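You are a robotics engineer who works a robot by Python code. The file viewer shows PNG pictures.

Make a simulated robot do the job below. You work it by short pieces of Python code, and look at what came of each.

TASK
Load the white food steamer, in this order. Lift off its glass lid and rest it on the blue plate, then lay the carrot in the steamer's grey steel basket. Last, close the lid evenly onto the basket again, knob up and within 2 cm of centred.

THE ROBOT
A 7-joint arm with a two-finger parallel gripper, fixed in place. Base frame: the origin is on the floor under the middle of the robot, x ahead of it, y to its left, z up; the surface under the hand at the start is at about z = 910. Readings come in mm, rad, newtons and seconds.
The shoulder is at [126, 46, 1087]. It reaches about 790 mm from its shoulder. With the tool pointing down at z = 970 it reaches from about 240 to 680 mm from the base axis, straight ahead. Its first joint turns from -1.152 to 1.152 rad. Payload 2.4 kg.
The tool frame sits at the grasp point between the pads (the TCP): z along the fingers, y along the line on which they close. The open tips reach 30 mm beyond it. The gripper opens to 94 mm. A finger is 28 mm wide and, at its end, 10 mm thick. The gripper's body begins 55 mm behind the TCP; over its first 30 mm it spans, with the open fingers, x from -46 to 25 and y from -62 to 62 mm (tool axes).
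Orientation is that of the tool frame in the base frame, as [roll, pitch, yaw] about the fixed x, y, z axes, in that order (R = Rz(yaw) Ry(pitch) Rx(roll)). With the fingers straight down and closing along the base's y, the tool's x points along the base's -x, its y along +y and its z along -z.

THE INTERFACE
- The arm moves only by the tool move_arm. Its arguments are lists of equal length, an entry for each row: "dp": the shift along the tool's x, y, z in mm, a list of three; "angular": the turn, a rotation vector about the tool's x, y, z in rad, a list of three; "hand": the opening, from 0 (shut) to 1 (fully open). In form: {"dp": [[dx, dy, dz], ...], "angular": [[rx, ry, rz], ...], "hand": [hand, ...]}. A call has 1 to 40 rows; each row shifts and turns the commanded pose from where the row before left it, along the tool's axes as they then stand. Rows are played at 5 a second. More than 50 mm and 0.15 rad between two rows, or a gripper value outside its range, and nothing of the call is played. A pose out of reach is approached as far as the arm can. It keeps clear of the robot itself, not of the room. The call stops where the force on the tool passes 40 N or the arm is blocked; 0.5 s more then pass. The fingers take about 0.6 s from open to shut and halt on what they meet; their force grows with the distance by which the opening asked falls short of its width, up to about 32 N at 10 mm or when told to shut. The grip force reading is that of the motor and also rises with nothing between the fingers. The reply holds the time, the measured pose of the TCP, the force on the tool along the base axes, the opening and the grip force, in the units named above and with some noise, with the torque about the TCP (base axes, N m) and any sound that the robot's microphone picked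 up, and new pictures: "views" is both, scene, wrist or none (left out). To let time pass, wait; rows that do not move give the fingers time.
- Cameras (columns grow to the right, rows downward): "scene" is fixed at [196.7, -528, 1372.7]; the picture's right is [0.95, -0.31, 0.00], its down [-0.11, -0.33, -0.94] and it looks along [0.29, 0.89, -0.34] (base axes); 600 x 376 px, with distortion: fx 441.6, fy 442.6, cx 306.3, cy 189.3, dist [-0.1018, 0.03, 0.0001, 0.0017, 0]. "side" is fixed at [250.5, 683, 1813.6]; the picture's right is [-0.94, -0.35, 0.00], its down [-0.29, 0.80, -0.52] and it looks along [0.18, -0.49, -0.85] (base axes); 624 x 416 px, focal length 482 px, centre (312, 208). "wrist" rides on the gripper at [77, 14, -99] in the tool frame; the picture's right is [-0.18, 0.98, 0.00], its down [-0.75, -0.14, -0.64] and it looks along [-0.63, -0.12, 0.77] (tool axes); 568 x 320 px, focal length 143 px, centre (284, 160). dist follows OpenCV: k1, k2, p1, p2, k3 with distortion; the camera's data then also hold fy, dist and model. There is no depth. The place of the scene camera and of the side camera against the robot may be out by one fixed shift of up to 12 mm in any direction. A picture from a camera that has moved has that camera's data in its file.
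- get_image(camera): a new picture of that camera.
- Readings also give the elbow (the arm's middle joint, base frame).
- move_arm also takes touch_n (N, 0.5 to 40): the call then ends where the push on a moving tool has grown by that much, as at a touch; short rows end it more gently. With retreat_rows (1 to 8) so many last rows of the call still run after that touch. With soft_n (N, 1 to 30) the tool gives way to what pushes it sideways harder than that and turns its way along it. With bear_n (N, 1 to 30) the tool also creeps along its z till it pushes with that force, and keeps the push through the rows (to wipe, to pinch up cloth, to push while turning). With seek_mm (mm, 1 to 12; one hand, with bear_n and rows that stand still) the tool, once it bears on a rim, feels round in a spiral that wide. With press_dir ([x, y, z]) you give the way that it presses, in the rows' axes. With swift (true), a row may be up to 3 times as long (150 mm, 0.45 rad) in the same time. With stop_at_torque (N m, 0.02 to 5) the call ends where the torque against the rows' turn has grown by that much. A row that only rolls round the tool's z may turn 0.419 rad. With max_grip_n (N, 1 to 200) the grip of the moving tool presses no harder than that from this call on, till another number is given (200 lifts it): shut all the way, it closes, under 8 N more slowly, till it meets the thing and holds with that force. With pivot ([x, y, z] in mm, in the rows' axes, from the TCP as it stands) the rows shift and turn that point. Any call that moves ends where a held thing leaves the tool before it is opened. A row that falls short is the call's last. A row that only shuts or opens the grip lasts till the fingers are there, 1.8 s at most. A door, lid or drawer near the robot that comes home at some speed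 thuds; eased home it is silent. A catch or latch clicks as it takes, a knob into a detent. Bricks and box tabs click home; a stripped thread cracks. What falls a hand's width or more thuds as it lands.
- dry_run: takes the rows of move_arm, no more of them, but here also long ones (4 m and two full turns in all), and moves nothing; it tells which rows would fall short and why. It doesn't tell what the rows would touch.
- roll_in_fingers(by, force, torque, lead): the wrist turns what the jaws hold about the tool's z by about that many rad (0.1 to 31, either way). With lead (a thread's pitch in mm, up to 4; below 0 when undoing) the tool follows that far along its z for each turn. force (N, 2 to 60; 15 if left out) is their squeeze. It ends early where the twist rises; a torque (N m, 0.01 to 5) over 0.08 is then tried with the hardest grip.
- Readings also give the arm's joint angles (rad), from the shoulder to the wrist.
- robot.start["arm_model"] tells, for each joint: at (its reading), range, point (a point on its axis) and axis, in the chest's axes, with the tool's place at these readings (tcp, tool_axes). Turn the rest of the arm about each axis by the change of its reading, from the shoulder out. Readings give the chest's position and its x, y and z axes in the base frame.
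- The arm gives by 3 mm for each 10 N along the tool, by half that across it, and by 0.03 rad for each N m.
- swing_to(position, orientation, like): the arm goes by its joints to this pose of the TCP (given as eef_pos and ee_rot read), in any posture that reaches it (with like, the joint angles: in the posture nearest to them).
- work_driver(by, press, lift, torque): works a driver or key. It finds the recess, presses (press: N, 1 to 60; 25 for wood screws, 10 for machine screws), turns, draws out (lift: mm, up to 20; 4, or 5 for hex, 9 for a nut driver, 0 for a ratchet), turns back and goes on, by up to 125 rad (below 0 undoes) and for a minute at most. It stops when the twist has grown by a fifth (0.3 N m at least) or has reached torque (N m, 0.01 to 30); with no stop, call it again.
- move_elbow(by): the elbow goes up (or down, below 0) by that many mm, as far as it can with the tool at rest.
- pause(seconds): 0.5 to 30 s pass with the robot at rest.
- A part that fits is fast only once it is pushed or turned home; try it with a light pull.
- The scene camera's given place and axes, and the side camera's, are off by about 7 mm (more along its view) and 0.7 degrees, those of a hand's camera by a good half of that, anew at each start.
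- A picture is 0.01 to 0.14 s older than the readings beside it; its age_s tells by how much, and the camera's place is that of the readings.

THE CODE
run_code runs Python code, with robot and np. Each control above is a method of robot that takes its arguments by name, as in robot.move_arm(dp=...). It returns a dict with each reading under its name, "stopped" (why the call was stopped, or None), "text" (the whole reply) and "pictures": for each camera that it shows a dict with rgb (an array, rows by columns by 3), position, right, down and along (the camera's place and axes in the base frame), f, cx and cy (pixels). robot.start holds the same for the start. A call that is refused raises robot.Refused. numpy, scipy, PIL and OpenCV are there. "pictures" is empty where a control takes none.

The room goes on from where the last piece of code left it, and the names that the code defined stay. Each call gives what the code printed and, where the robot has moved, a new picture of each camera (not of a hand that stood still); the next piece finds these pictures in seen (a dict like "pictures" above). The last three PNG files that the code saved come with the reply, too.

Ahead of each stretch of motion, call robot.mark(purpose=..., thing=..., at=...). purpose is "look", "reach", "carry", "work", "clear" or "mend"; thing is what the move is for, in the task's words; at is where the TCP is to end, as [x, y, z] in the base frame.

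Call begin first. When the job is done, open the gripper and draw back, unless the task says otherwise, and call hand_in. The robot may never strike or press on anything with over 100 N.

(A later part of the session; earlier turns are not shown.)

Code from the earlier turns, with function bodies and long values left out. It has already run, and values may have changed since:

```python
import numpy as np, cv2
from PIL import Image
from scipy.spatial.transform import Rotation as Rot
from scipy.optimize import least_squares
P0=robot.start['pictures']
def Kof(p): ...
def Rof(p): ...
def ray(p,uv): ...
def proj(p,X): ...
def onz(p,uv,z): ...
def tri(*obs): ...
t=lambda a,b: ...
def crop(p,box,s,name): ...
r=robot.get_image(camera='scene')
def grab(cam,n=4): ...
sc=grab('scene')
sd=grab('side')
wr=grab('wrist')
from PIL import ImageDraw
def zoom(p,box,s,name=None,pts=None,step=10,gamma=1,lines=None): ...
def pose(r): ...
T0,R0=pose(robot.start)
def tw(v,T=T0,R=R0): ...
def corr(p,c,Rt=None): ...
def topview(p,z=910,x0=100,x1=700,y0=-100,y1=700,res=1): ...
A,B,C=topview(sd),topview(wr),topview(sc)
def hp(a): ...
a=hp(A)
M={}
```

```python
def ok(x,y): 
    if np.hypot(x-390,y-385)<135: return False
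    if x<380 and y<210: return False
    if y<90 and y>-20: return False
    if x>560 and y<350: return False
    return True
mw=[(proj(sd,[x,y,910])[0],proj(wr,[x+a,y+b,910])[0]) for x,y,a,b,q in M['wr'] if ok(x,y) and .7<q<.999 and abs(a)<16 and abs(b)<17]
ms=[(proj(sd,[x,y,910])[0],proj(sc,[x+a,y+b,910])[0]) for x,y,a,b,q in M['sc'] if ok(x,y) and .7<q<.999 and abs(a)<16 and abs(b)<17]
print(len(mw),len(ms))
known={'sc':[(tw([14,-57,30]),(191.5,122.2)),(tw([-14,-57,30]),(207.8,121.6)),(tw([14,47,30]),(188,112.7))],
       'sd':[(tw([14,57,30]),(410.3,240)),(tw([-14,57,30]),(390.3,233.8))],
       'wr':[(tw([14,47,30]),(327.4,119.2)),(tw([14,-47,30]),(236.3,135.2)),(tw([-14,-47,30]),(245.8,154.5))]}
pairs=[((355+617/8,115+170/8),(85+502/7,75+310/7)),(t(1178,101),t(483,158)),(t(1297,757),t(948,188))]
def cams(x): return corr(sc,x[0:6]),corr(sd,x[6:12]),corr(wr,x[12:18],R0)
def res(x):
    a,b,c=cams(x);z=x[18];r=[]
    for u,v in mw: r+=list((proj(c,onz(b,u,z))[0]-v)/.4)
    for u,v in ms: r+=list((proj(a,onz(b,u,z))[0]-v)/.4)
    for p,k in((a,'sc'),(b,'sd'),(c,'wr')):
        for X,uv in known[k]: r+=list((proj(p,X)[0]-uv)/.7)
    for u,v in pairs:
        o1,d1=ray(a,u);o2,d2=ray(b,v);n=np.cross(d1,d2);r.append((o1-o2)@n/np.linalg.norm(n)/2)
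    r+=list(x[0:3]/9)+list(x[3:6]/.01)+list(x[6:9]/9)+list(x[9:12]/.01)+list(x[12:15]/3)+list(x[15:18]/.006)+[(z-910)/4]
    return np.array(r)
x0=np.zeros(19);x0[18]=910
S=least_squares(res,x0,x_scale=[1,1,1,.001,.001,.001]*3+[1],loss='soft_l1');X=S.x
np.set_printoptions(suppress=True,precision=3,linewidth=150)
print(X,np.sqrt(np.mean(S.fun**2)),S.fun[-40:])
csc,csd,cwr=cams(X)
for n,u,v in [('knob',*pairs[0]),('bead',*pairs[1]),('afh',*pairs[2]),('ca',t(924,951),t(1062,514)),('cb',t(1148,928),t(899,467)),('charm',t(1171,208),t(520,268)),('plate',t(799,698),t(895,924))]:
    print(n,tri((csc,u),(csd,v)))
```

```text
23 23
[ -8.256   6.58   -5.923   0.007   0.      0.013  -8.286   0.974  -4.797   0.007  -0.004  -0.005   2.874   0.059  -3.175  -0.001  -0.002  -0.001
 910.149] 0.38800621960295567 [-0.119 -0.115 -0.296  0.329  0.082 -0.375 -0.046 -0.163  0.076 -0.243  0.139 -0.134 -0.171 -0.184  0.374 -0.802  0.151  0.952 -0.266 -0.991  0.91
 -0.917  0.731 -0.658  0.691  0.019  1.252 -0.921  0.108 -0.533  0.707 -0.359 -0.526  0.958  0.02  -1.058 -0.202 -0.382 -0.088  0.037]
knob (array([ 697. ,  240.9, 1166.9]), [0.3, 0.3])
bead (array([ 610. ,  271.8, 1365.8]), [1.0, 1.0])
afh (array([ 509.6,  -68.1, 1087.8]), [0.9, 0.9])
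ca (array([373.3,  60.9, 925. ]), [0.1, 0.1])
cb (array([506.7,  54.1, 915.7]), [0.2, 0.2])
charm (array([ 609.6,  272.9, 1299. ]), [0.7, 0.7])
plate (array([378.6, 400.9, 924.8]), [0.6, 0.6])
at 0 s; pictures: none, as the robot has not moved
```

```python
def circ(c,r,n=60):
    a=np.linspace(0,2*np.pi,n,endpoint=False); return np.c_[c[0]+r*np.cos(a),c[1]+r*np.sin(a),np.full(n,c[2])]
def fitc(obs,x0,fix=None):
    def f(x):
        r=[np.linalg.norm(onz(p,uv,x[2])[:2]-x[:2])-x[3] for p,uv in obs]
        if fix is not None: r+=list((x[:2]-fix)*3)
        return r
    s=least_squares(f,x0); return s.x.round(1),np.abs(s.fun).max().round(1)
ea=lambda x,y:(csc,(355+x/8,115+y/8)); eb=lambda x,y:(csd,(85+x/7,75+y/7))
print('rim',fitc([ea(166,330),ea(200,378),ea(330,427),ea(470,455),ea(620,470),ea(240,264),eb(96,530),eb(170,675),eb(300,762),eb(510,785),eb(680,748),eb(870,625),eb(975,470),eb(992,370),eb(900,215),eb(760,122),eb(450,122),eb(335,172)],[697,241,1120,115]))
print('basket bottom out',fitc([ea(168,630),ea(220,700),ea(320,755),ea(450,792),ea(560,808),eb(570,945),eb(750,912),eb(900,810),eb(1000,660),eb(1015,570),eb(440,915)],[697,241,1040,115]))
print('floor',fitc([eb(243,680),eb(262,580),eb(320,480),eb(385,415),eb(660,325),eb(750,332),eb(830,360)],[697,241,1040,110],fix=np.array([697,241])))
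o,d=ray(*eb(625,612)); s=((np.array([697,241])-o[:2])@d[:2])/(d[:2]@d[:2]); print('floor centre',o+s*d)
for p in [ea(507,200),ea(725,200),ea(617,145),ea(617,193),ea(615,262),ea(612,284),ea(555,272),ea(668,272)]:
    o,d=ray(*p); 
    s=((np.array([697,241])-o[:2])@d[:2])/(d[:2]@d[:2]); print('knob',o+s*d, o+(s-27)*d)
ec=lambda x,y:(cwr,(200+x/7,20+y/7))
print('plate',fitc([(csc,t(677,705)),(csc,t(921,692)),(csc,t(800,648)),(csc,t(795,752)),(csd,t(747,925)),(csd,t(1043,925)),(csd,t(895,781)),(csd,t(895,1070)),ec(650,720),ec(910,495),ec(1072,655),ec(820,888)],[380,400,925,95]))
print('plate well',fitc([(csc,t(727,712)),(csc,t(800,682)),(csd,t(806,928)),(csd,t(983,928)),(csd,t(895,843)),(csd,t(895,1012)),ec(738,700),ec(870,583),ec(975,670)],[380,400,915,55]))
# cupboard lower edge: line along y
def liney(obs,x0):
    def f(x):
        r=[]
        for p,uv in obs:
            o,d=ray(p,uv); n=np.cross(d,[0,1,0]); n/=np.linalg.norm(n); r.append((np.array([x[0],0,x[1]])-o)@n)
        return r
    s=least_squares(f,x0);return s.x,s.fun
print('pelmet bottom',liney([(csc,t(960,139)),(csc,t(1400,187)),(csc,t(1790,224)),(csd,t(0,822)),(csd,t(300,425)),(csd,t(615,0))],[650,1330]))
print('door bottom',liney([(csc,t(960,109)),(csc,t(1400,120)),(csc,t(1770,132)),(csd,t(0,733)),(csd,t(300,345)),(csd,t(560,12))],[650,1370]))
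zoom(sd,(150,0,360,150),6,'a.png',gamma=.55);zoom(sc,(400,120,600,376),5,'b.png',gamma=.6)
```

```text
rim (array([ 698.7,  240.4, 1121.8,  115.1]), np.float64(3.0))
basket bottom out (array([ 697.8,  238.9, 1035.5,  108.1]), np.float64(1.6))
floor (array([ 697.4,  241.4, 1043.8,  104. ]), np.float64(2.2))
floor centre [ 697.405  241.417 1040.41 ]
knob [ 674.366  255.163 1157.499] [ 660.404  232.849 1163.512]
knob [ 719.537  224.964 1161.314] [ 704.263  203.498 1167.223]
knob [ 696.743  241.171 1173.501] [ 682.09   219.188 1179.073]
knob [ 697.621  240.585 1161.066] [ 682.984  218.681 1166.979]
knob [ 698.489  240.003 1142.983] [ 683.891  218.211 1149.388]
knob [ 698.278  240.144 1137.127] [ 683.708  218.381 1143.69 ]
knob [ 686.01   248.106 1139.266] [ 671.781  226.101 1145.772]
knob [ 709.563  232.314 1141.406] [ 694.653  210.748 1147.855]
plate (array([378.9, 398.2, 928.2,  94.5]), np.float64(0.8))
plate well (array([379.3, 399.1, 914.1,  56.1]), np.float64(2.2))
pelmet bottom (array([ 633.045, 1328.022]), array([-1.555,  2.298, -0.722,  0.093,  0.674, -0.795]))
door bottom (array([ 629.956, 1359.175]), array([ 1.101,  0.235, -1.33 ,  0.239, -0.264,  0.015]))
at 0 s; pictures: a.png, b.png
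```

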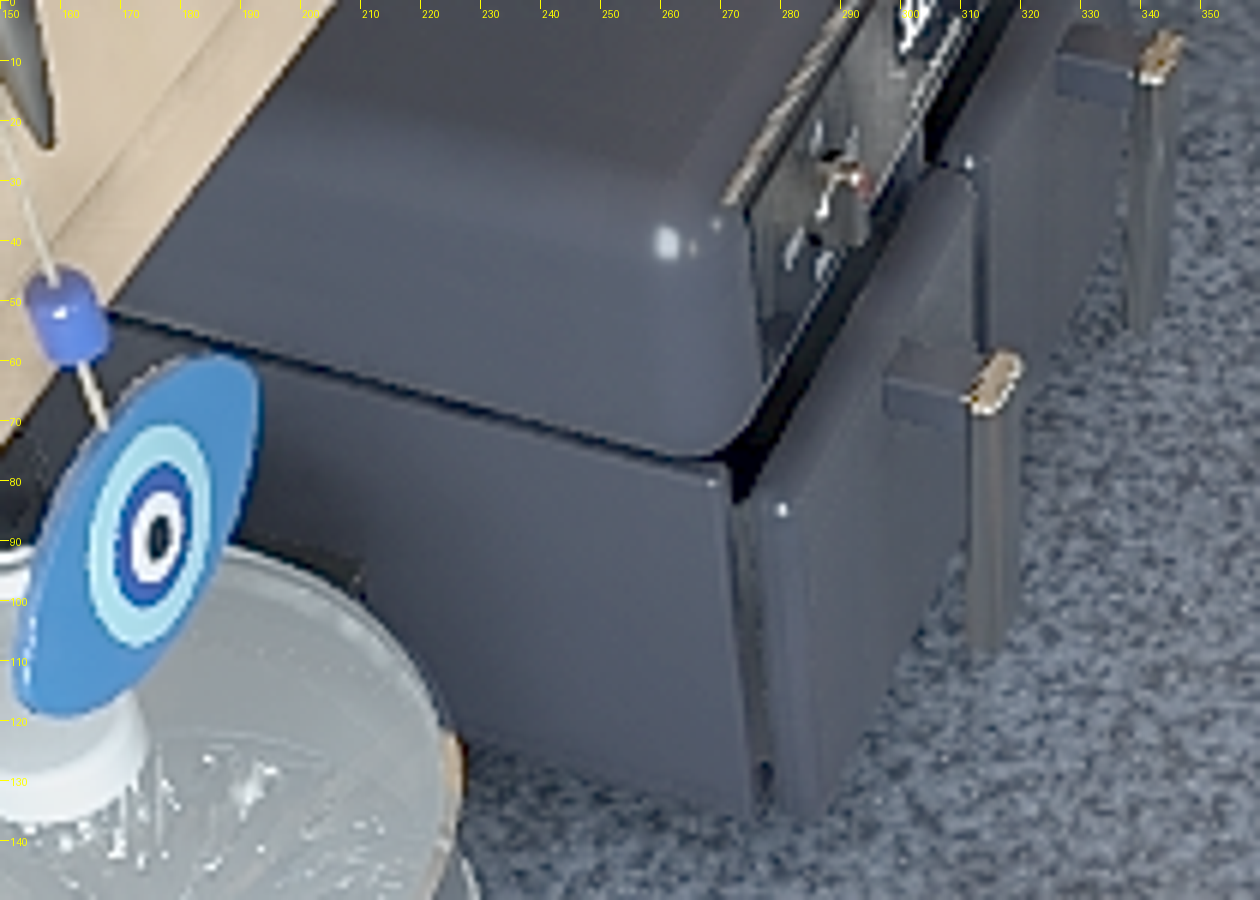

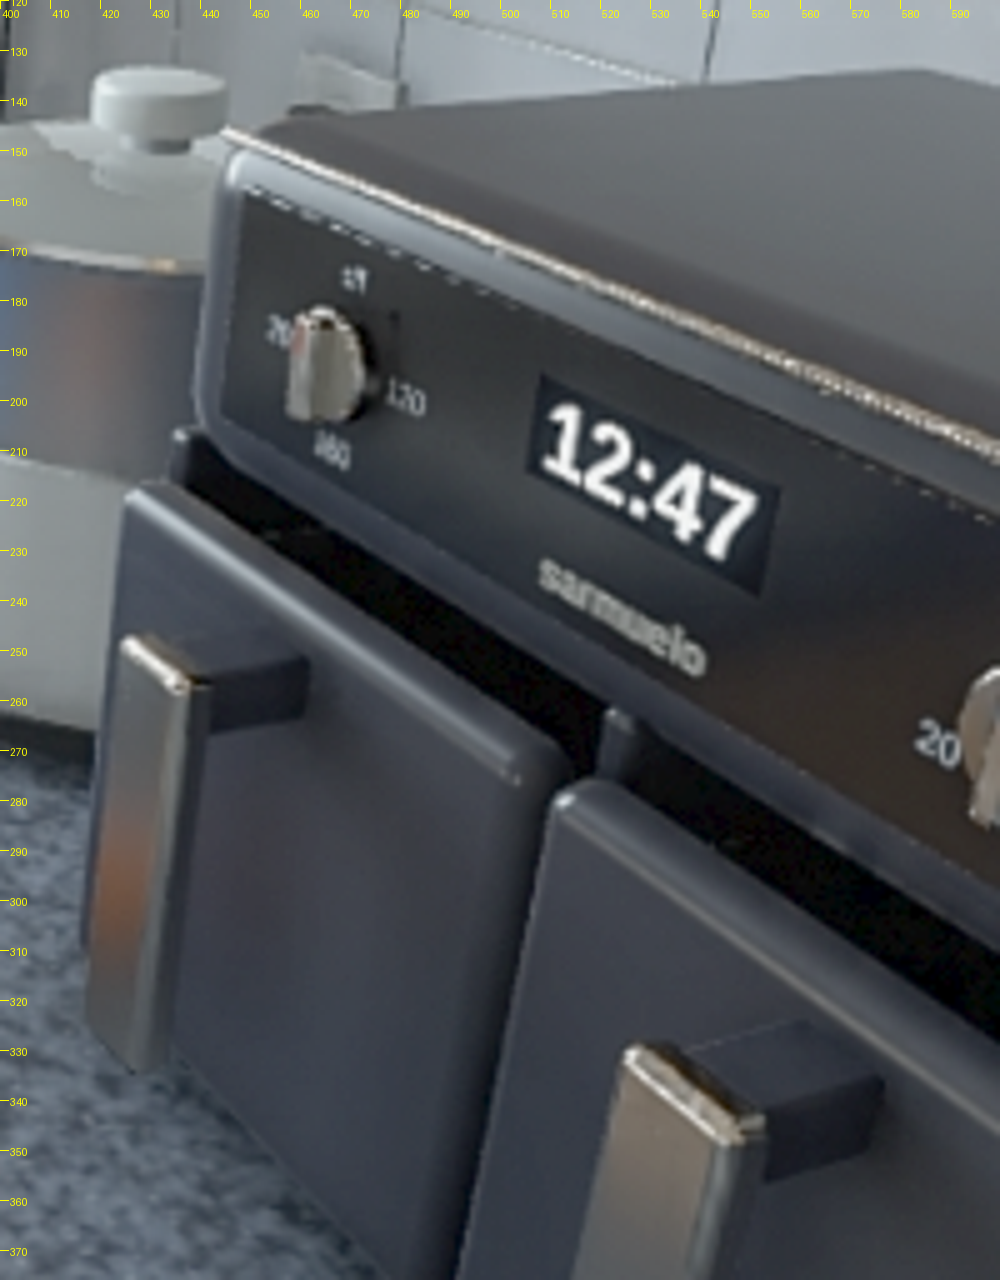

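```python
print('fryer top corner',tri((csc,(444.5,145.5)),(csd,(271,34))))
print('drawer corner',tri((csc,(426,218)),(csd,(280.5,85))))
print('drawer bottom',onz(csd,(284,137),915))
def onx(p,uv,x):
    o,d=ray(p,uv); return o+d*(x-o[0])/d[0]
print('charm sc',[onx(csc,t(*u),610).round() for u in[(1172,262),(1172,155),(1131,205),(1212,210)]])
print('charm sd',[onx(csd,u,610).round() for u in[(153,116),(160,119.5),(175,110),(188,90),(193,66),(187,59),(168,71),(157,90)]])
o,d=ray(csc,t(1172,262)); print(o+d*(273-o[1])/d[1])
print('handles',tri((csc,t(1125,27)),(csd,t(400,168))),tri((csc,t(1168,24)),(csd,t(472,72))))
print('back wall',onz(csd,t(0,888),910),onz(csd,t(140,700),910),'left wall',onz(csc,t(700,560),910),onz(csc,t(1100,522),910))
print('soap',onz(csc,t(540,615),910))
# robot geometry along the tool axis
for u in [(170.5,27),(210.5,27),(175,10),(205,10),(177.5,41),(208.5,41),(219.5,46),(219.5,65),(181,71),(210,70),(140,46),(143,28),(148,36),(196,105)]:
    o,d=ray(csc,u); p=o+d*(298-o[1])/d[1]; print(u,((p-T0)@R0).round())
for u in [(328,119),(336,119),(345,131),(352,131),(379,167)]:
    o,d=ray(cwr,u); o=(o-T0)@R0; d=d@R0; print('finger',(o+d*(14-o[0])/d[0]).round())
for u in [t(1160,645),t(1325,930),t(530,695),t(400,940),t(1105,525),t(1160,630)]:
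    o,d=ray(cwr,u); o=(o-T0)@R0; d=d@R0; print('body',(o+d*(25-o[0])/d[0]).round())
```

```text
fryer top corner (array([ 569.4,   15.6, 1210.6]), [0.2, 0.2])
drawer corner (array([ 554.8,   23.6, 1094. ]), [0.1, 0.1])
drawer bottom [561.427  14.292 915.   ]
charm sc [array([ 610.,  267., 1265.]), array([ 610.,  275., 1333.]), array([ 610.,  331., 1297.]), array([ 610.,  219., 1302.])]
charm sd [array([ 610.,  330., 1300.]), array([ 610.,  320., 1283.]), array([ 610.,  284., 1266.]), array([ 610.,  241., 1267.]), array([ 610.,  213., 1291.]), array([ 610.,  222., 1312.]), array([ 610.,  270., 1331.]), array([ 610.,  304., 1326.])]
[ 613.024  273.    1264.465]
handles (array([ 599.5,  331.6, 1412.9]), [1.2, 1.2]) (array([ 600.6,  271.3, 1412.7]), [0.4, 0.4])
back wall [941.887 572.538 910.   ] [940.345 423.415 910.   ] left wall [359.985 792.914 910.   ] [813.231 783.964 910.   ]
soap [191.363 683.    910.   ]
(170.5, 27) [  34.   -0. -126.]
(210.5, 27) [ -34.   -0. -125.]
(175, 10) [  25.   -0. -154.]
(205, 10) [ -26.   -0. -153.]
(177.5, 41) [  24.   -0. -103.]
(208.5, 41) [ -29.   -0. -101.]
(219.5, 46) [-48.  -0. -92.]
(219.5, 65) [-46.  -0. -60.]
(181, 71) [ 22.  -0. -52.]
(210, 70) [-28.  -0. -51.]
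(140, 46) [ 88.  -0. -96.]
(143, 28) [  80.   -0. -125.]
(148, 36) [  73.   -0. -112.]
(196, 105) [ 1. -0.  9.]
finger [14. 48. 30.]
finger [14. 55. 27.]
finger [14. 55.  3.]
finger [14. 60.  2.]
finger [ 14.  60. -42.]
body [ 25.  44. -76.]
body [  25.   44. -100.]
body [ 25. -42. -75.]
body [ 25. -42. -99.]
body [ 25.  46. -56.]
body [ 25.  45. -74.]
at 0 s; pictures: none, as the robot has not moved
```

```python
AM=robot.start['arm_model'];CH=np.array([0,0,1120.])
def fk(q):
    R=np.eye(3);tt=np.zeros(3);pts=[]
    for i in range(7):
        p=np.array(AM['point'][i]);a=np.array(AM['axis'][i]);a=a/np.linalg.norm(a)
        pts.append(R@p+tt+CH)
        Ri=Rot.from_rotvec(a*(q[i]-AM['at'][i])).as_matrix()
        tt=tt+R@(p-Ri@p);R=R@Ri
    return R@np.array(AM['tcp'])+tt+CH,R@np.array(AM['tool_axes']).T,np.array(pts)
lo,hi=np.array(AM['range']).T
def ik(T,R,q0,w=np.array([3,1,1,1,.5,.5,.5])):
    def f(q):
        a,b,_=fk(q); return np.r_[a-T,200*Rot.from_matrix(b@R.T).as_rotvec(),w*(q-q0)]
    s=least_squares(f,np.clip(q0,lo+1e-3,hi-1e-3),bounds=(lo,hi));return s.x,np.linalg.norm(s.fun[:6])
def ori(az,e):
    az,e=np.radians([az,e]);z=np.array([np.cos(e)*np.cos(az),np.cos(e)*np.sin(az),-np.sin(e)]);y=np.array([-np.sin(az),np.cos(az),0]);return np.c_[np.cross(y,z),y,z]
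def sbox(P,a,b):
    a=np.array(a,float);b=np.array(b,float);d=np.abs(P-(a+b)/2)-(b-a)/2;return np.linalg.norm(np.maximum(d,0),axis=1)+np.minimum(d.max(1),0)
def scyl(P,r,z0,z1):
    d=np.c_[np.hypot(P[:,0],P[:,1])-r,np.abs(P[:,2]-(z0+z1)/2)-(z1-z0)/2];return np.linalg.norm(np.maximum(d,0),axis=1)+np.minimum(d.max(1),0)
def scap(P,a,b,r):
    a=np.array(a,float);b=np.array(b,float);s=np.clip((P-a)@(b-a)/((b-a)@(b-a)),0,1);return np.linalg.norm(P-a-s[:,None]*(b-a),axis=1)-r
def handd(W,T,R,w,elbow=None):
    P=(W-T)@R;Q=P.copy();Q[:,1]=abs(Q[:,1])
    D={'finger':np.minimum(sbox(Q,[-14,w/2,0],[14,w/2+10,30]),sbox(Q,[-14,w/2,-70],[14,w/2+15,3])),'body':sbox(P,[-27,-47,-102],[25,47,-53]),'box':sbox(P,[-48,-25,-93],[-25,25,-57]),'ring':scyl(P,35,-131,-102),'link':scyl(P,28,-180,-130),'wrist':np.linalg.norm(P-[0,0,-198],axis=1)-42,'cam':np.minimum(scap(P,[84,4,-108],[80,26,-108],19),scap(P,[30,5,-125],[80,14,-112],8))}
    if elbow is not None: D['fore']=scap(W,T-198*R[:,2],elbow,36)
    k=min(D,key=lambda k:D[k].min());return int(round(D[k].min())),k
g=lambda *a:np.stack(np.meshgrid(*a),-1).reshape(-1,3).astype(float)
an=np.linspace(0,2*np.pi,60)
OB={'charm':np.vstack([np.c_[np.full(60,x),272+s*60*np.cos(an),1299+s*35*np.sin(an)] for x in(607,614) for s in(1,.6)]+[g([610],[272],np.arange(1330,1450,8))]),
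 'cup':np.vstack([g([630],np.arange(-100,700,8),np.arange(1328,1520,8)),g(np.arange(630,800,8),np.arange(0,450,8),[1328]),g([595],[271,331],np.arange(1412,1550,8))]),
 'fryer':np.vstack([g([553],np.arange(-200,35,6),np.arange(910,1220,6)),g(np.arange(553,800,8),[33],np.arange(910,1220,6)),g([503,525],[-55,-80],np.arange(950,1095,6))]),
 'pot':np.vstack([circ([697.5,240.5,z],r,120) for z,r in[(1122,115),(1122,106),(1105,105),(1090,105),(1075,105),(1060,104),(1000,118),(950,122)]])}
def clear(T,R,w,q=None):
    el=None if q is None else fk(q)[2][3]
    return {k:handd(v,T,R,w,el) for k,v in OB.items()}
KN=np.array([697.3,240.7,1158])
q0=np.array(AM['at'])
for e in(25,30,35,40):
  for az in(20,35,45,55):
    R=ori(az,e);h=R[:,2]*[1,1,0];h/=np.linalg.norm(h)
    T=KN-10*h;T[2]=1143+30*np.sin(np.radians(e))+14*np.cos(np.radians(e))
    q,er=ik(T,R,q0);a=clear(T,R,80,q);b=clear(T+[0,0,25],R,54,q)
    print(e,az,T.round(),q.round(2),round(er,1),{k:min(a[k],b[k]) for k in a})
```

```text
25 20 [ 688.  237. 1168.] [-0.31 -0.02  0.52  1.56 -0.21 -0.08  0.2 ] 0.0 {'charm': (3, 'box'), 'cup': (52, 'box'), 'fryer': (108, 'wrist'), 'pot': (14, 'cam')}
25 35 [ 689.  235. 1168.] [-0.26  0.03  0.55  1.51  1.64  0.34 -1.81] 0.0 {'charm': (10, 'box'), 'cup': (52, 'box'), 'fryer': (63, 'wrist'), 'pot': (14, 'cam')}
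25 45 [ 690.  234. 1168.] [-0.24  0.06  0.6   1.42  1.46  0.55 -1.73] 0.0 {'charm': (19, 'box'), 'cup': (42, 'wrist'), 'fryer': (40, 'wrist'), 'pot': (14, 'cam')}
25 55 [ 692.  233. 1168.] [-0.22  0.1   0.68  1.29  1.34  0.76 -1.7 ] 0.0 {'charm': (30, 'body'), 'cup': (24, 'wrist'), 'fryer': (22, 'wrist'), 'pot': (14, 'cam')}
30 20 [ 688.  237. 1170.] [-0.2  -0.17  0.52  1.48 -0.18  0.09  0.19] 0.0 {'charm': (-1, 'body'), 'cup': (45, 'box'), 'fryer': (114, 'wrist'), 'pot': (24, 'cam')}
30 35 [ 689.  235. 1170.] [-0.22 -0.03  0.55  1.44  1.17  0.34 -1.34] 0.0 {'charm': (5, 'body'), 'cup': (41, 'ring'), 'fryer': (74, 'wrist'), 'pot': (23, 'cam')}
30 45 [ 690.  234. 1170.] [-0.22  0.04  0.6   1.35  1.19  0.55 -1.46] 0.0 {'charm': (13, 'body'), 'cup': (28, 'wrist'), 'fryer': (54, 'wrist'), 'pot': (24, 'cam')}
30 55 [ 692.  233. 1170.] [-0.22  0.08  0.68  1.22  1.15  0.77 -1.51] 0.0 {'charm': (22, 'body'), 'cup': (8, 'wrist'), 'fryer': (37, 'wrist'), 'pot': (23, 'cam')}
35 20 [ 688.  237. 1172.] [-0.23 -0.13  0.54  1.4  -0.03  0.25  0.04] 0.0 {'charm': (-10, 'ring'), 'cup': (36, 'ring'), 'fryer': (122, 'wrist'), 'pot': (34, 'cam')}
35 35 [ 689.  235. 1172.] [-0.21 -0.05  0.57  1.35  0.79  0.41 -0.95] 0.0 {'charm': (-1, 'body'), 'cup': (29, 'ring'), 'fryer': (86, 'wrist'), 'pot': (34, 'cam')}
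35 45 [ 690.  234. 1172.] [-0.22  0.02  0.62  1.27  0.93  0.6  -1.2 ] 0.0 {'charm': (4, 'body'), 'cup': (15, 'wrist'), 'fryer': (68, 'wrist'), 'pot': (34, 'cam')}
35 55 [ 692.  233. 1172.] [-0.22  0.06  0.69  1.13  0.96  0.81 -1.32] 0.0 {'charm': (14, 'body'), 'cup': (-6, 'wrist'), 'fryer': (54, 'wrist'), 'pot': (34, 'cam')}
40 20 [ 688.  237. 1173.] [-0.24 -0.12  0.56  1.3  -0.01  0.41  0.01] 0.0 {'charm': (-13, 'ring'), 'cup': (24, 'ring'), 'fryer': (128, 'body'), 'pot': (46, 'cam')}
40 35 [ 689.  235. 1173.] [-0.22 -0.05  0.59  1.25  0.55  0.52 -0.71] 0.0 {'charm': (-4, 'body'), 'cup': (19, 'ring'), 'fryer': (100, 'wrist'), 'pot': (45, 'cam')}
40 45 [ 690.  234. 1173.] [-0.22  0.01  0.64  1.17  0.72  0.68 -0.99] 0.0 {'charm': (-1, 'body'), 'cup': (5, 'wrist'), 'fryer': (84, 'wrist'), 'pot': (46, 'cam')}
40 55 [ 692.  233. 1173.] [-0.21  0.05  0.72  1.03  0.79  0.87 -1.16] 0.0 {'charm': (8, 'body'), 'cup': (-16, 'wrist'), 'fryer': (71, 'cam'), 'pot': (45, 'cam')}
at 0 s; pictures: none, as the robot has not moved
```

```python
cc=(cwr['position']-T0)@R0;ca=Rof(cwr)@R0
print(cc,ca)
cube=np.array([cc+a*12*ca[0]+b*12*ca[1]+c*ca[2] for a in(-1,1) for b in(-1,1) for c in(-1,-25)])
bx=g([-46,-27],[-20,20],[-92,-60]);bd=g([-27,25],[-45,45],[-100,-55])
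zoom(sd,(370,50,530,210),7,'a.png',pts=proj(csd,tw(np.vstack([cube,bx,bd,[cc]]))),gamma=.7)
zoom(sd,(290,140,365,185),14,'b.png',pts=proj(csd,[[440,57,926]]),step=5);zoom(sc,(300,290,390,335),12,'c.png',pts=proj(csc,[[440,57,926]]),step=5)
def ori3(az,e,roll):
    a=np.radians(az);return Rot.from_rotvec(np.radians(roll)*np.array([np.cos(a),np.sin(a),0])).as_matrix()@ori(az,e)
out=[]
for az in(-45,-30,-15,0,20,40,60,80):
 for e in(50,60,70,75,80,90):
  for roll in(0,10,20):
   R=ori3(az,e,roll);best=None
   for dx in(-30,-15,0,15):
    for dy in(-30,-15,0):
     if np.hypot(dx,dy)>36: continue
     T=np.array([697.5+dx,240.5+dy,1059])-19*R[:,2]
     W=T-198*R[:,2];L=np.hypot(np.hypot(*W[:2])-134,W[2]-1087)
     if L>575: continue
     el=W-270*np.r_[W[:2]/np.hypot(*W[:2]),-.15]
     c={k:handd(v,T,R,55,el) for k,v in OB.items() if k in('charm','pot')}
     m=min(v[0] for v in c.values())
     if best is None or m>best[0]: best=(m,az,e,roll,dx,dy,round(L),c)
   if best: out.append(best)
out.sort(key=lambda a:-a[0])
for o in out[:14]: print(o)
for o in [o for o in out if o[3]==0][:8]: print(o)
```

```text
[  80.165   16.146 -102.807] [[-0.184  0.983 -0.001]
 [-0.752 -0.141 -0.644]
 [-0.633 -0.117  0.765]]
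(21, 0, 80, 20, 0, 0, 573, {'charm': (26, 'fore'), 'pot': (21, 'body')})
(18, 60, 70, 0, -15, -15, 560, {'charm': (25, 'wrist'), 'pot': (18, 'body')})
(17, 20, 75, 10, 0, -15, 574, {'charm': (19, 'fore'), 'pot': (17, 'body')})
(16, -15, 80, 20, 15, -15, 570, {'charm': (28, 'fore'), 'pot': (16, 'body')})
(16, 40, 70, 10, -30, 0, 549, {'charm': (18, 'wrist'), 'pot': (16, 'body')})
(16, 60, 70, 10, -30, 0, 573, {'charm': (34, 'fore'), 'pot': (16, 'cam')})
(15, 60, 75, 0, -15, -30, 570, {'charm': (27, 'fore'), 'pot': (15, 'body')})
(14, -45, 90, 20, 0, -15, 562, {'charm': (16, 'wrist'), 'pot': (14, 'body')})
(14, -30, 90, 20, -15, 0, 563, {'charm': (14, 'wrist'), 'pot': (16, 'body')})
(14, -15, 75, 20, 15, -15, 554, {'charm': (18, 'wrist'), 'pot': (14, 'cam')})
(14, 0, 75, 20, 0, 0, 556, {'charm': (20, 'wrist'), 'pot': (14, 'cam')})
(14, 40, 75, 10, -30, 0, 566, {'charm': (14, 'fore'), 'pot': (22, 'body')})
(13, 20, 75, 20, -15, 0, 564, {'charm': (38, 'wrist'), 'pot': (13, 'body')})
(12, 0, 75, 10, 15, -30, 573, {'charm': (17, 'fore'), 'pot': (12, 'body')})
(18, 60, 70, 0, -15, -15, 560, {'charm': (25, 'wrist'), 'pot': (18, 'body')})
(15, 60, 75, 0, -15, -30, 570, {'charm': (27, 'fore'), 'pot': (15, 'body')})
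(12, 40, 75, 0, 0, -30, 573, {'charm': (16, 'fore'), 'pot': (12, 'body')})
(12, 80, 70, 0, -30, 0, 570, {'charm': (24, 'fore'), 'pot': (12, 'body')})
(11, 60, 60, 0, -15, 0, 536, {'charm': (39, 'wrist'), 'pot': (11, 'body')})
(10, 40, 60, 0, -15, 0, 515, {'charm': (18, 'wrist'), 'pot': (10, 'body')})
(10, 40, 70, 0, 0, -15, 559, {'charm': (10, 'wrist'), 'pot': (13, 'cam')})
(9, 80, 75, 0, -30, -15, 575, {'charm': (20, 'fore'), 'pot': (9, 'body')})
at 0 s; pictures: a.png, b.png, c.png
```

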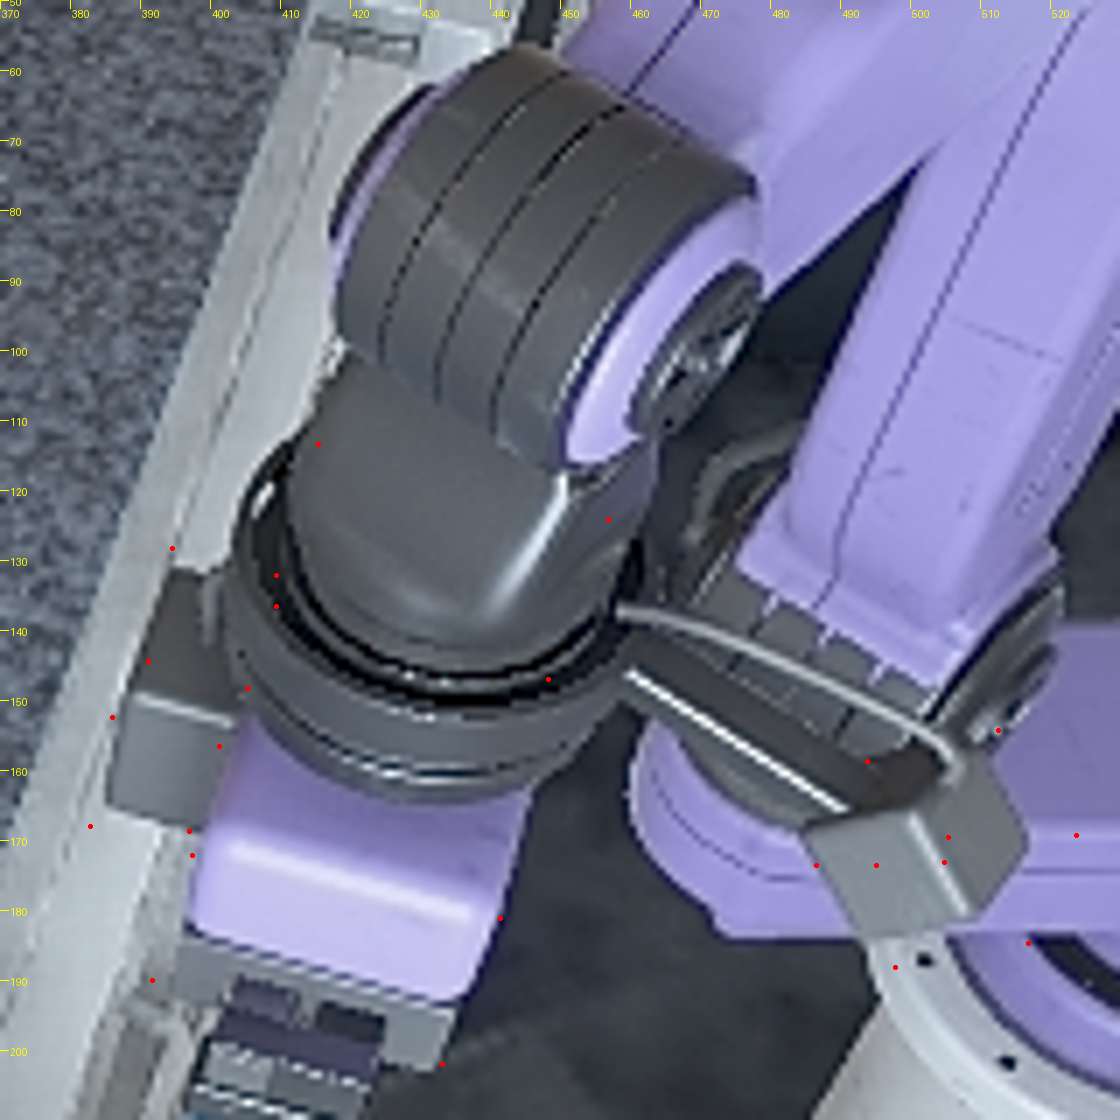

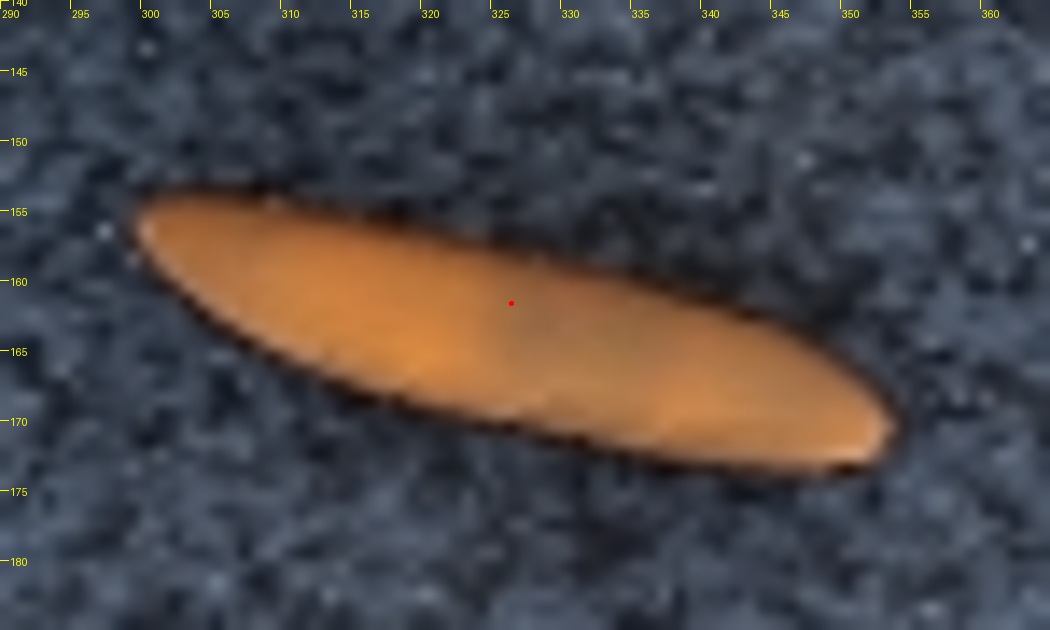

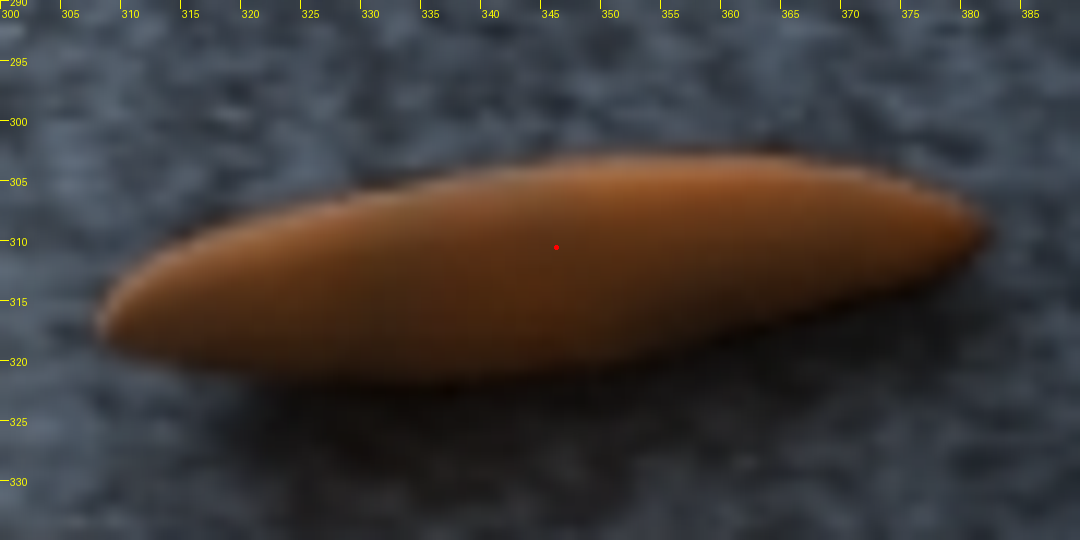

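```python
from scipy.interpolate import PchipInterpolator, CubicSpline
def handd(W,T,R,w,elbow=None):
    P=(W-T)@R;Q=P.copy();Q[:,1]=abs(Q[:,1])
    D={'finger':np.minimum(sbox(Q,[-14,w/2,0],[14,w/2+10,30]),sbox(Q,[-14,w/2,-70],[14,w/2+15,3])),'body':sbox(P,[-27,-46,-101],[25,46,-54]),'box':sbox(P,[-46,-20,-93],[-25,20,-58]),'ring':scyl(P,34,-131,-102),'link':scyl(P,27,-180,-130),'wrist':np.linalg.norm(P-[0,0,-198],axis=1)-38,'cam':np.minimum(np.linalg.norm(P-[81,15,-106],axis=1)-17,scap(P,[30,5,-125],[80,14,-112],7))}
    if elbow is not None: D['fore']=scap(W,T-198*R[:,2],elbow,33)
    k=min(D,key=lambda k:D[k].min());return round(float(D[k].min()),1),k
CMD=[np.array([236.8,298.4,1254.1]),ori(0,90),1.0]
def path(wps,v=35,wv=.11,start=None,n=None):
    st=CMD if start is None else start
    wps=[tuple(st)]+list(wps)
    Ts=np.array([w[0] for w in wps],float);Rm=wps[len(wps)//2][1]
    rv=np.array([Rot.from_matrix(w[1]@Rm.T).as_rotvec() for w in wps]);H=np.array([w[2] for w in wps])
    d=np.maximum(np.linalg.norm(np.diff(Ts,axis=0),axis=1)/v,np.linalg.norm(np.diff(rv,axis=0),axis=1)/wv)+.8
    s=np.r_[0,np.cumsum(d)];f=PchipInterpolator(s,np.c_[Ts,rv,H])
    n=n or int(np.ceil(s[-1]*1.25))+1
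    u=(np.arange(n)+.5)/n;sp=np.minimum(1,np.minimum(u,1-u)/.2);ss=np.cumsum(sp)/sp.sum()*s[-1]
    return [(y[:3],Rot.from_rotvec(y[3:6]).as_matrix()@Rm,float(np.clip(y[6],0,1))) for y in f(ss)]
def rows(ps,start=None):
    T,R,_=CMD if start is None else start;o={'dp':[],'angular':[],'hand':[]}
    for a,b,h in ps:
        o['dp'].append(((a-T)@R).tolist());o['angular'].append(Rot.from_matrix(R.T@b).as_rotvec().tolist());o['hand'].append(h);T,R=a,b
    return o
def check(ps,q,w=None,every=1):
    for i,(T,R,h) in enumerate(ps):
        q,er=ik(T,R,q)
        if i%every==0 or i==len(ps)-1: print(i,T.round(),q.round(2),round(er,1),{k:v for k,v in clear(T,R,w or h*94,q).items() if v[0]<60})
    return q
def go(ps,**kw):
    global last
    r=robot.move_arm(**rows(ps),**kw);last=r
    T,R=pose(r)
    if r['stopped'] is None: CMD[:]=list(ps[-1])
    else: CMD[:]=[T,R,ps[-1][2]]
    print(r['text']);print('off',(T-ps[-1][0]).round(1),Rot.from_matrix(R@ps[-1][1].T).as_rotvec());return r
def hv(az): return np.array([np.cos(np.radians(az)),np.sin(np.radians(az)),0])
UP=np.array([0,0,1.])
RL=ori(45,25);TG=KN-10*hv(45);TG[2]=1170
pre=TG-62*hv(45)+8*UP
p1=path([(np.array([470,190,1215.]),ori(28,45),1),(pre,RL,1)])
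q=check(p1,q0)
print(robot.dry_run(**rows(p1))['text'])
PL=np.array([379,398.6,0]);RP=ori(70,25);TP=PL-10*hv(70)+972*UP
p2=path([(TG+22*UP,RL,0),(TG+25*UP-90*hv(25),RL,0),(np.array([480,235,1180.]),ori(52,25),0),(TP+[12,-20,85],ori(67,25),0),(TP,RP,0)],start=(TG,RL,0))
q=check(p2,q,54)
print(robot.dry_run(**rows(p1[1::3]+[(TG,RL,1)]+p2[::2]+p2[-1:]))['text'])
```

```text
0 [ 240.  296. 1254.] [-0.35 -0.8  -0.07  1.59 -0.01  1.61  1.14] 0.0 {}
1 [ 248.  289. 1253.] [-0.35 -0.79 -0.09  1.62 -0.04  1.59  1.11] 0.0 {}
2 [ 262.  279. 1251.] [-0.34 -0.77 -0.13  1.66 -0.09  1.54  1.05] 0.0 {}
3 [ 281.  264. 1248.] [-0.33 -0.73 -0.17  1.73 -0.15  1.47  0.97] 0.0 {}
4 [ 304.  248. 1244.] [-0.32 -0.68 -0.22  1.8  -0.2   1.37  0.87] 0.0 {}
5 [ 328.  234. 1240.] [-0.31 -0.62 -0.26  1.87 -0.24  1.25  0.76] 0.0 {}
6 [ 352.  221. 1236.] [-0.29 -0.55 -0.29  1.93 -0.25  1.12  0.65] 0.0 {}
7 [ 376.  210. 1232.] [-0.27 -0.47 -0.3   1.98 -0.24  0.98  0.52] 0.0 {}
8 [ 401.  201. 1228.] [-0.25 -0.39 -0.3   2.03 -0.21  0.84  0.38] 0.0 {}
9 [ 426.  194. 1223.] [-0.23 -0.32 -0.27  2.05 -0.13  0.7   0.22] 0.0 {}
10 [ 452.  191. 1218.] [-0.22 -0.26 -0.23  2.07 -0.02  0.56  0.03] 0.0 {}
11 [ 478.  190. 1214.] [-0.2  -0.21 -0.17  2.06  0.16  0.45 -0.21] 0.0 {}
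12 [ 505.  190. 1208.] [-0.17 -0.17 -0.09  2.04  0.43  0.37 -0.54] 0.0 {}
13 [ 532.  190. 1203.] [-0.15 -0.14 -0.    2.01  0.8   0.33 -0.96] 0.0 {}
14 [ 560.  190. 1197.] [-0.14 -0.1   0.09  1.96  1.15  0.36 -1.36] 0.0 {'pot': (47.7, 'finger')}
15 [ 588.  190. 1191.] [-0.13 -0.07  0.2   1.89  1.39  0.42 -1.64] 0.0 {'fryer': (58.6, 'body'), 'pot': (42.0, 'finger')}
16 [ 613.  190. 1185.] [-0.13 -0.03  0.29  1.81  1.5   0.5  -1.79] 0.0 {'charm': (53.4, 'box'), 'fryer': (55.3, 'body'), 'pot': (36.6, 'finger')}
17 [ 632.  190. 1181.] [-0.12 -0.01  0.36  1.74  1.54  0.55 -1.85] 0.0 {'charm': (51.5, 'box'), 'fryer': (42.3, 'wrist'), 'pot': (36.8, 'finger')}
18 [ 643.  190. 1179.] [-0.12 -0.    0.41  1.69  1.56  0.58 -1.87] 0.0 {'charm': (53.3, 'box'), 'fryer': (29.7, 'wrist'), 'pot': (40.6, 'finger')}
19 [ 646.  190. 1178.] [-0.12  0.    0.42  1.68  1.56  0.59 -1.88] 0.0 {'charm': (54.4, 'box'), 'fryer': (25.6, 'wrist'), 'pot': (41.9, 'finger')}
every row is in reach
0 [ 690.  234. 1172.] [-0.13 -0.07  0.6   1.42  1.45  0.53 -1.71] 0.0 {'charm': (37.3, 'box'), 'fryer': (45.4, 'wrist'), 'pot': (16.6, 'cam')}
1 [ 690.  234. 1177.] [-0.13 -0.07  0.59  1.41  1.42  0.53 -1.67] 0.0 {'charm': (33.5, 'box'), 'cup': (56.5, 'wrist'), 'fryer': (48.1, 'wrist'), 'pot': (20.4, 'cam')}
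2 [ 690.  234. 1186.] [-0.13 -0.07  0.58  1.39  1.38  0.53 -1.62] 0.0 {'charm': (28.4, 'box'), 'cup': (50.7, 'wrist'), 'fryer': (52.9, 'wrist'), 'pot': (26.8, 'cam')}
3 [ 690.  234. 1192.] [-0.13 -0.07  0.57  1.38  1.35  0.54 -1.58] 0.0 {'charm': (23.7, 'body'), 'cup': (46.7, 'wrist'), 'fryer': (56.7, 'wrist'), 'pot': (32.0, 'cam')}
4 [ 682.  228. 1193.] [-0.13 -0.06  0.54  1.43  1.38  0.54 -1.62] 0.0 {'charm': (24.4, 'box'), 'cup': (52.0, 'ring'), 'fryer': (52.8, 'wrist'), 'pot': (38.9, 'cam')}
5 [ 658.  214. 1194.] [-0.13 -0.04  0.45  1.57  1.46  0.55 -1.73] 0.0 {'charm': (26.9, 'box'), 'cup': (52.8, 'box'), 'fryer': (46.2, 'wrist')}
6 [ 629.  200. 1195.] [-0.13 -0.02  0.35  1.72  1.53  0.57 -1.83] 0.0 {'charm': (39.1, 'box'), 'fryer': (51.7, 'wrist'), 'pot': (54.2, 'finger')}
7 [ 602.  196. 1195.] [-0.13 -0.02  0.27  1.84  1.59  0.57 -1.9 ] 0.0 {'charm': (56.7, 'box'), 'fryer': (57.8, 'body'), 'pot': (47.6, 'finger')}
8 [ 576.  199. 1194.] [-0.13 -0.04  0.19  1.95  1.65  0.57 -1.96] 0.0 {'pot': (47.0, 'finger')}
9 [ 547.  206. 1191.] [-0.13 -0.06  0.12  2.05  1.7   0.57 -2.02] 0.0 {'pot': (44.1, 'finger')}
10 [ 520.  216. 1188.] [-0.14 -0.09  0.06  2.15  1.75  0.57 -2.07] 0.0 {'pot': (47.7, 'finger')}
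11 [ 495.  227. 1184.] [-0.14 -0.13  0.01  2.22  1.8   0.57 -2.13] 0.0 {'pot': (59.3, 'finger')}
12 [ 475.  238. 1179.] [-0.15 -0.16 -0.02  2.28  1.85  0.56 -2.18] 0.0 {}
13 [ 458.  254. 1169.] [-0.16 -0.21 -0.02  2.32  1.93  0.56 -2.26] 0.0 {}
14 [ 442.  274. 1155.] [-0.17 -0.27 -0.    2.36  2.06  0.56 -2.39] 0.0 {}
15 [ 427.  298. 1138.] [-0.19 -0.34  0.05  2.39  2.22  0.58 -2.53] 0.0 {}
16 [ 413.  321. 1118.] [-0.2  -0.4   0.12  2.4   2.36  0.62 -2.67] 0.0 {}
17 [ 402.  342. 1097.] [-0.22 -0.45  0.21  2.4   2.47  0.68 -2.79] 0.0 {}
18 [ 393.  360. 1075.] [-0.23 -0.5   0.3   2.4   2.55  0.74 -2.88] 0.0 {}
19 [ 387.  370. 1054.] [-0.23 -0.52  0.39  2.39  2.6   0.81 -2.94] 0.0 {}
20 [ 382.  378. 1032.] [-0.24 -0.54  0.48  2.38  2.64  0.88 -2.99] 0.0 {}
21 [ 379.  384. 1011.] [ 0.34 -1.28  0.65  2.11  2.8   0.77 -3.  ] 0.5 {}
22 [377. 387. 994.] [ 0.5  -1.47  0.75  2.    2.81  0.75 -3.  ] 0.1 {}
23 [376. 388. 982.] [ 0.57 -1.54  0.8   1.95  2.81  0.76 -3.  ] 0.0 {}
24 [376. 389. 975.] [ 0.61 -1.58  0.83  1.92  2.81  0.76 -3.  ] 0.0 {}
25 [376. 389. 972.] [ 0.62 -1.59  0.84  1.91  2.81  0.76 -3.  ] 0.0 {}
every row is in reach
at 0 s; pictures: scene, wrist, side
```

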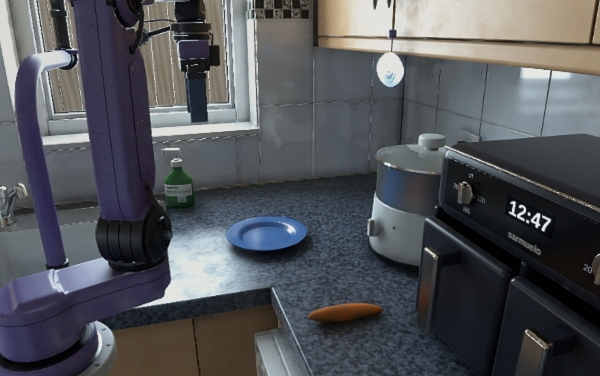

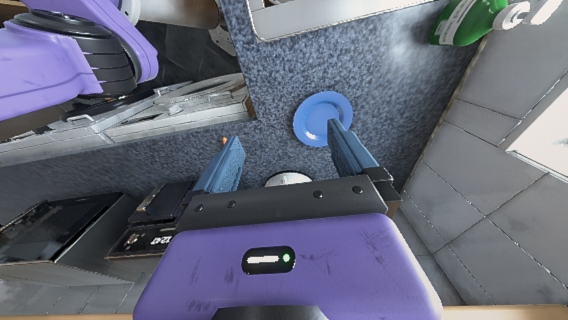

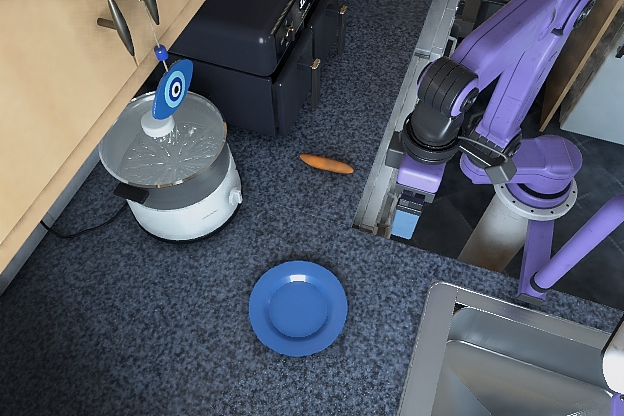

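```python
for az in(75,85,95):
    print(az,ik(PL-10*hv(az)+970*UP,ori(az,25),np.array([-0.24,-0.4,0.48,2.38,2.4,0.88,-2.7])))
pre=TG-62*hv(38)+8*UP
p1=path([(np.array([470,200,1215.]),ori(30,46),1),(pre,RL,1)])
robot.mark(purpose='reach',thing='glass lid',at=TG.tolist())
r=go(p1)
```

```text
75 (array([ 0.281, -1.179,  0.792,  2.079,  2.656,  0.89 , -3.002]), np.float64(0.2746443552682276))
85 (array([-0.244, -0.408,  0.756,  2.208,  2.238,  1.02 , -2.988]), np.float64(0.00211751167717446))
95 (array([-0.236, -0.356,  0.788,  2.094,  1.949,  1.023, -2.875]), np.float64(0.0032516069145647054))
time: 4.3
eef_pos: [641.3, 194.2, 1177.0]
ee_rot: [-3.14, 1.133, -2.358]
force: [1.7, 0.4, 0.3]
ft_torque: [0.0, -0.02, 0.04]
grip_width: 93.8
grasp_force: 0.1
joint angles: [0.925, -1.311, 0.688, 1.23, 1.258, 0.377, -1.414]
elbow: [272.8, -28.2, 1327.4]
joints allow a turn about the tool's z of: [4.887, -1.745]
chest position: [-0.3, -0.0, 1119.1]
chest axes: [[1.0, 0.0, 0.0], [0.0, 1.0, 0.0], [0.0, 0.0, 1.0]]
off [-0.1 -1.3 -1. ] [-0.002  0.001 -0.003]
at 4 s; pictures: scene, wrist, side
```

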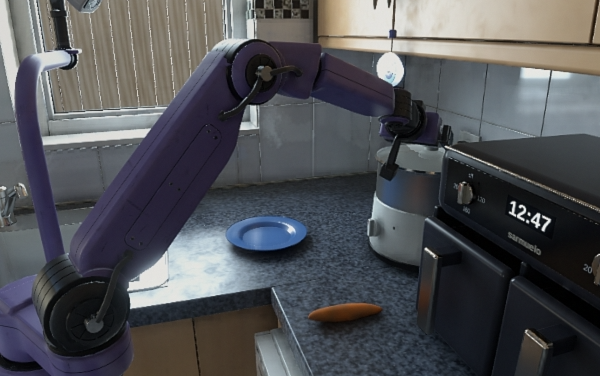

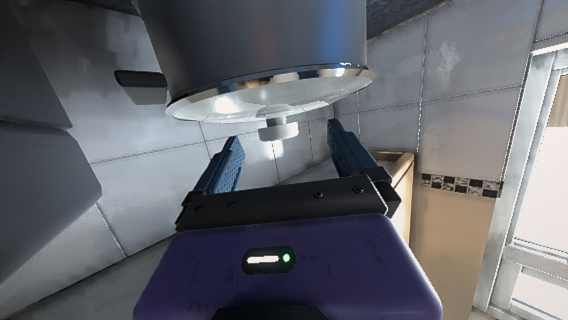

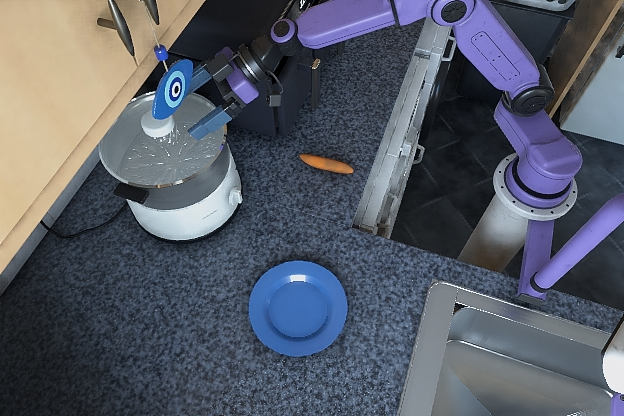

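```python
def look(r,n=3):
    T,R=pose(r)
    return corr(grab('scene',n),X[0:6]),corr(grab('side',n),X[6:12]),corr(grab('wrist',n),X[12:18],R)
s1,d1,w1=look(r);T1,R1=pose(r)
C=KN*[1,1,0]
mod=np.vstack([circ(C+1149*UP,27,24),circ(C+1167*UP,27,24),circ(C+1141*UP,14,12),circ(C+1121.8*UP,115,90)])
zoom(w1,(150,45,400,165),6,'a.png',pts=proj(w1,mod));zoom(w1,(245,100,315,150),16,'b.png',step=5)
tips=g([-14,14],[-57,-47,47,57],[30])
zoom(d1,(130,10,320,160),6,'c.png',pts=proj(d1,tw(np.vstack([tips,bx,[[0,0,-198]]]),T1,R1)),gamma=.7)
```

```text
at 4 s; pictures: a.png, b.png, c.png
```

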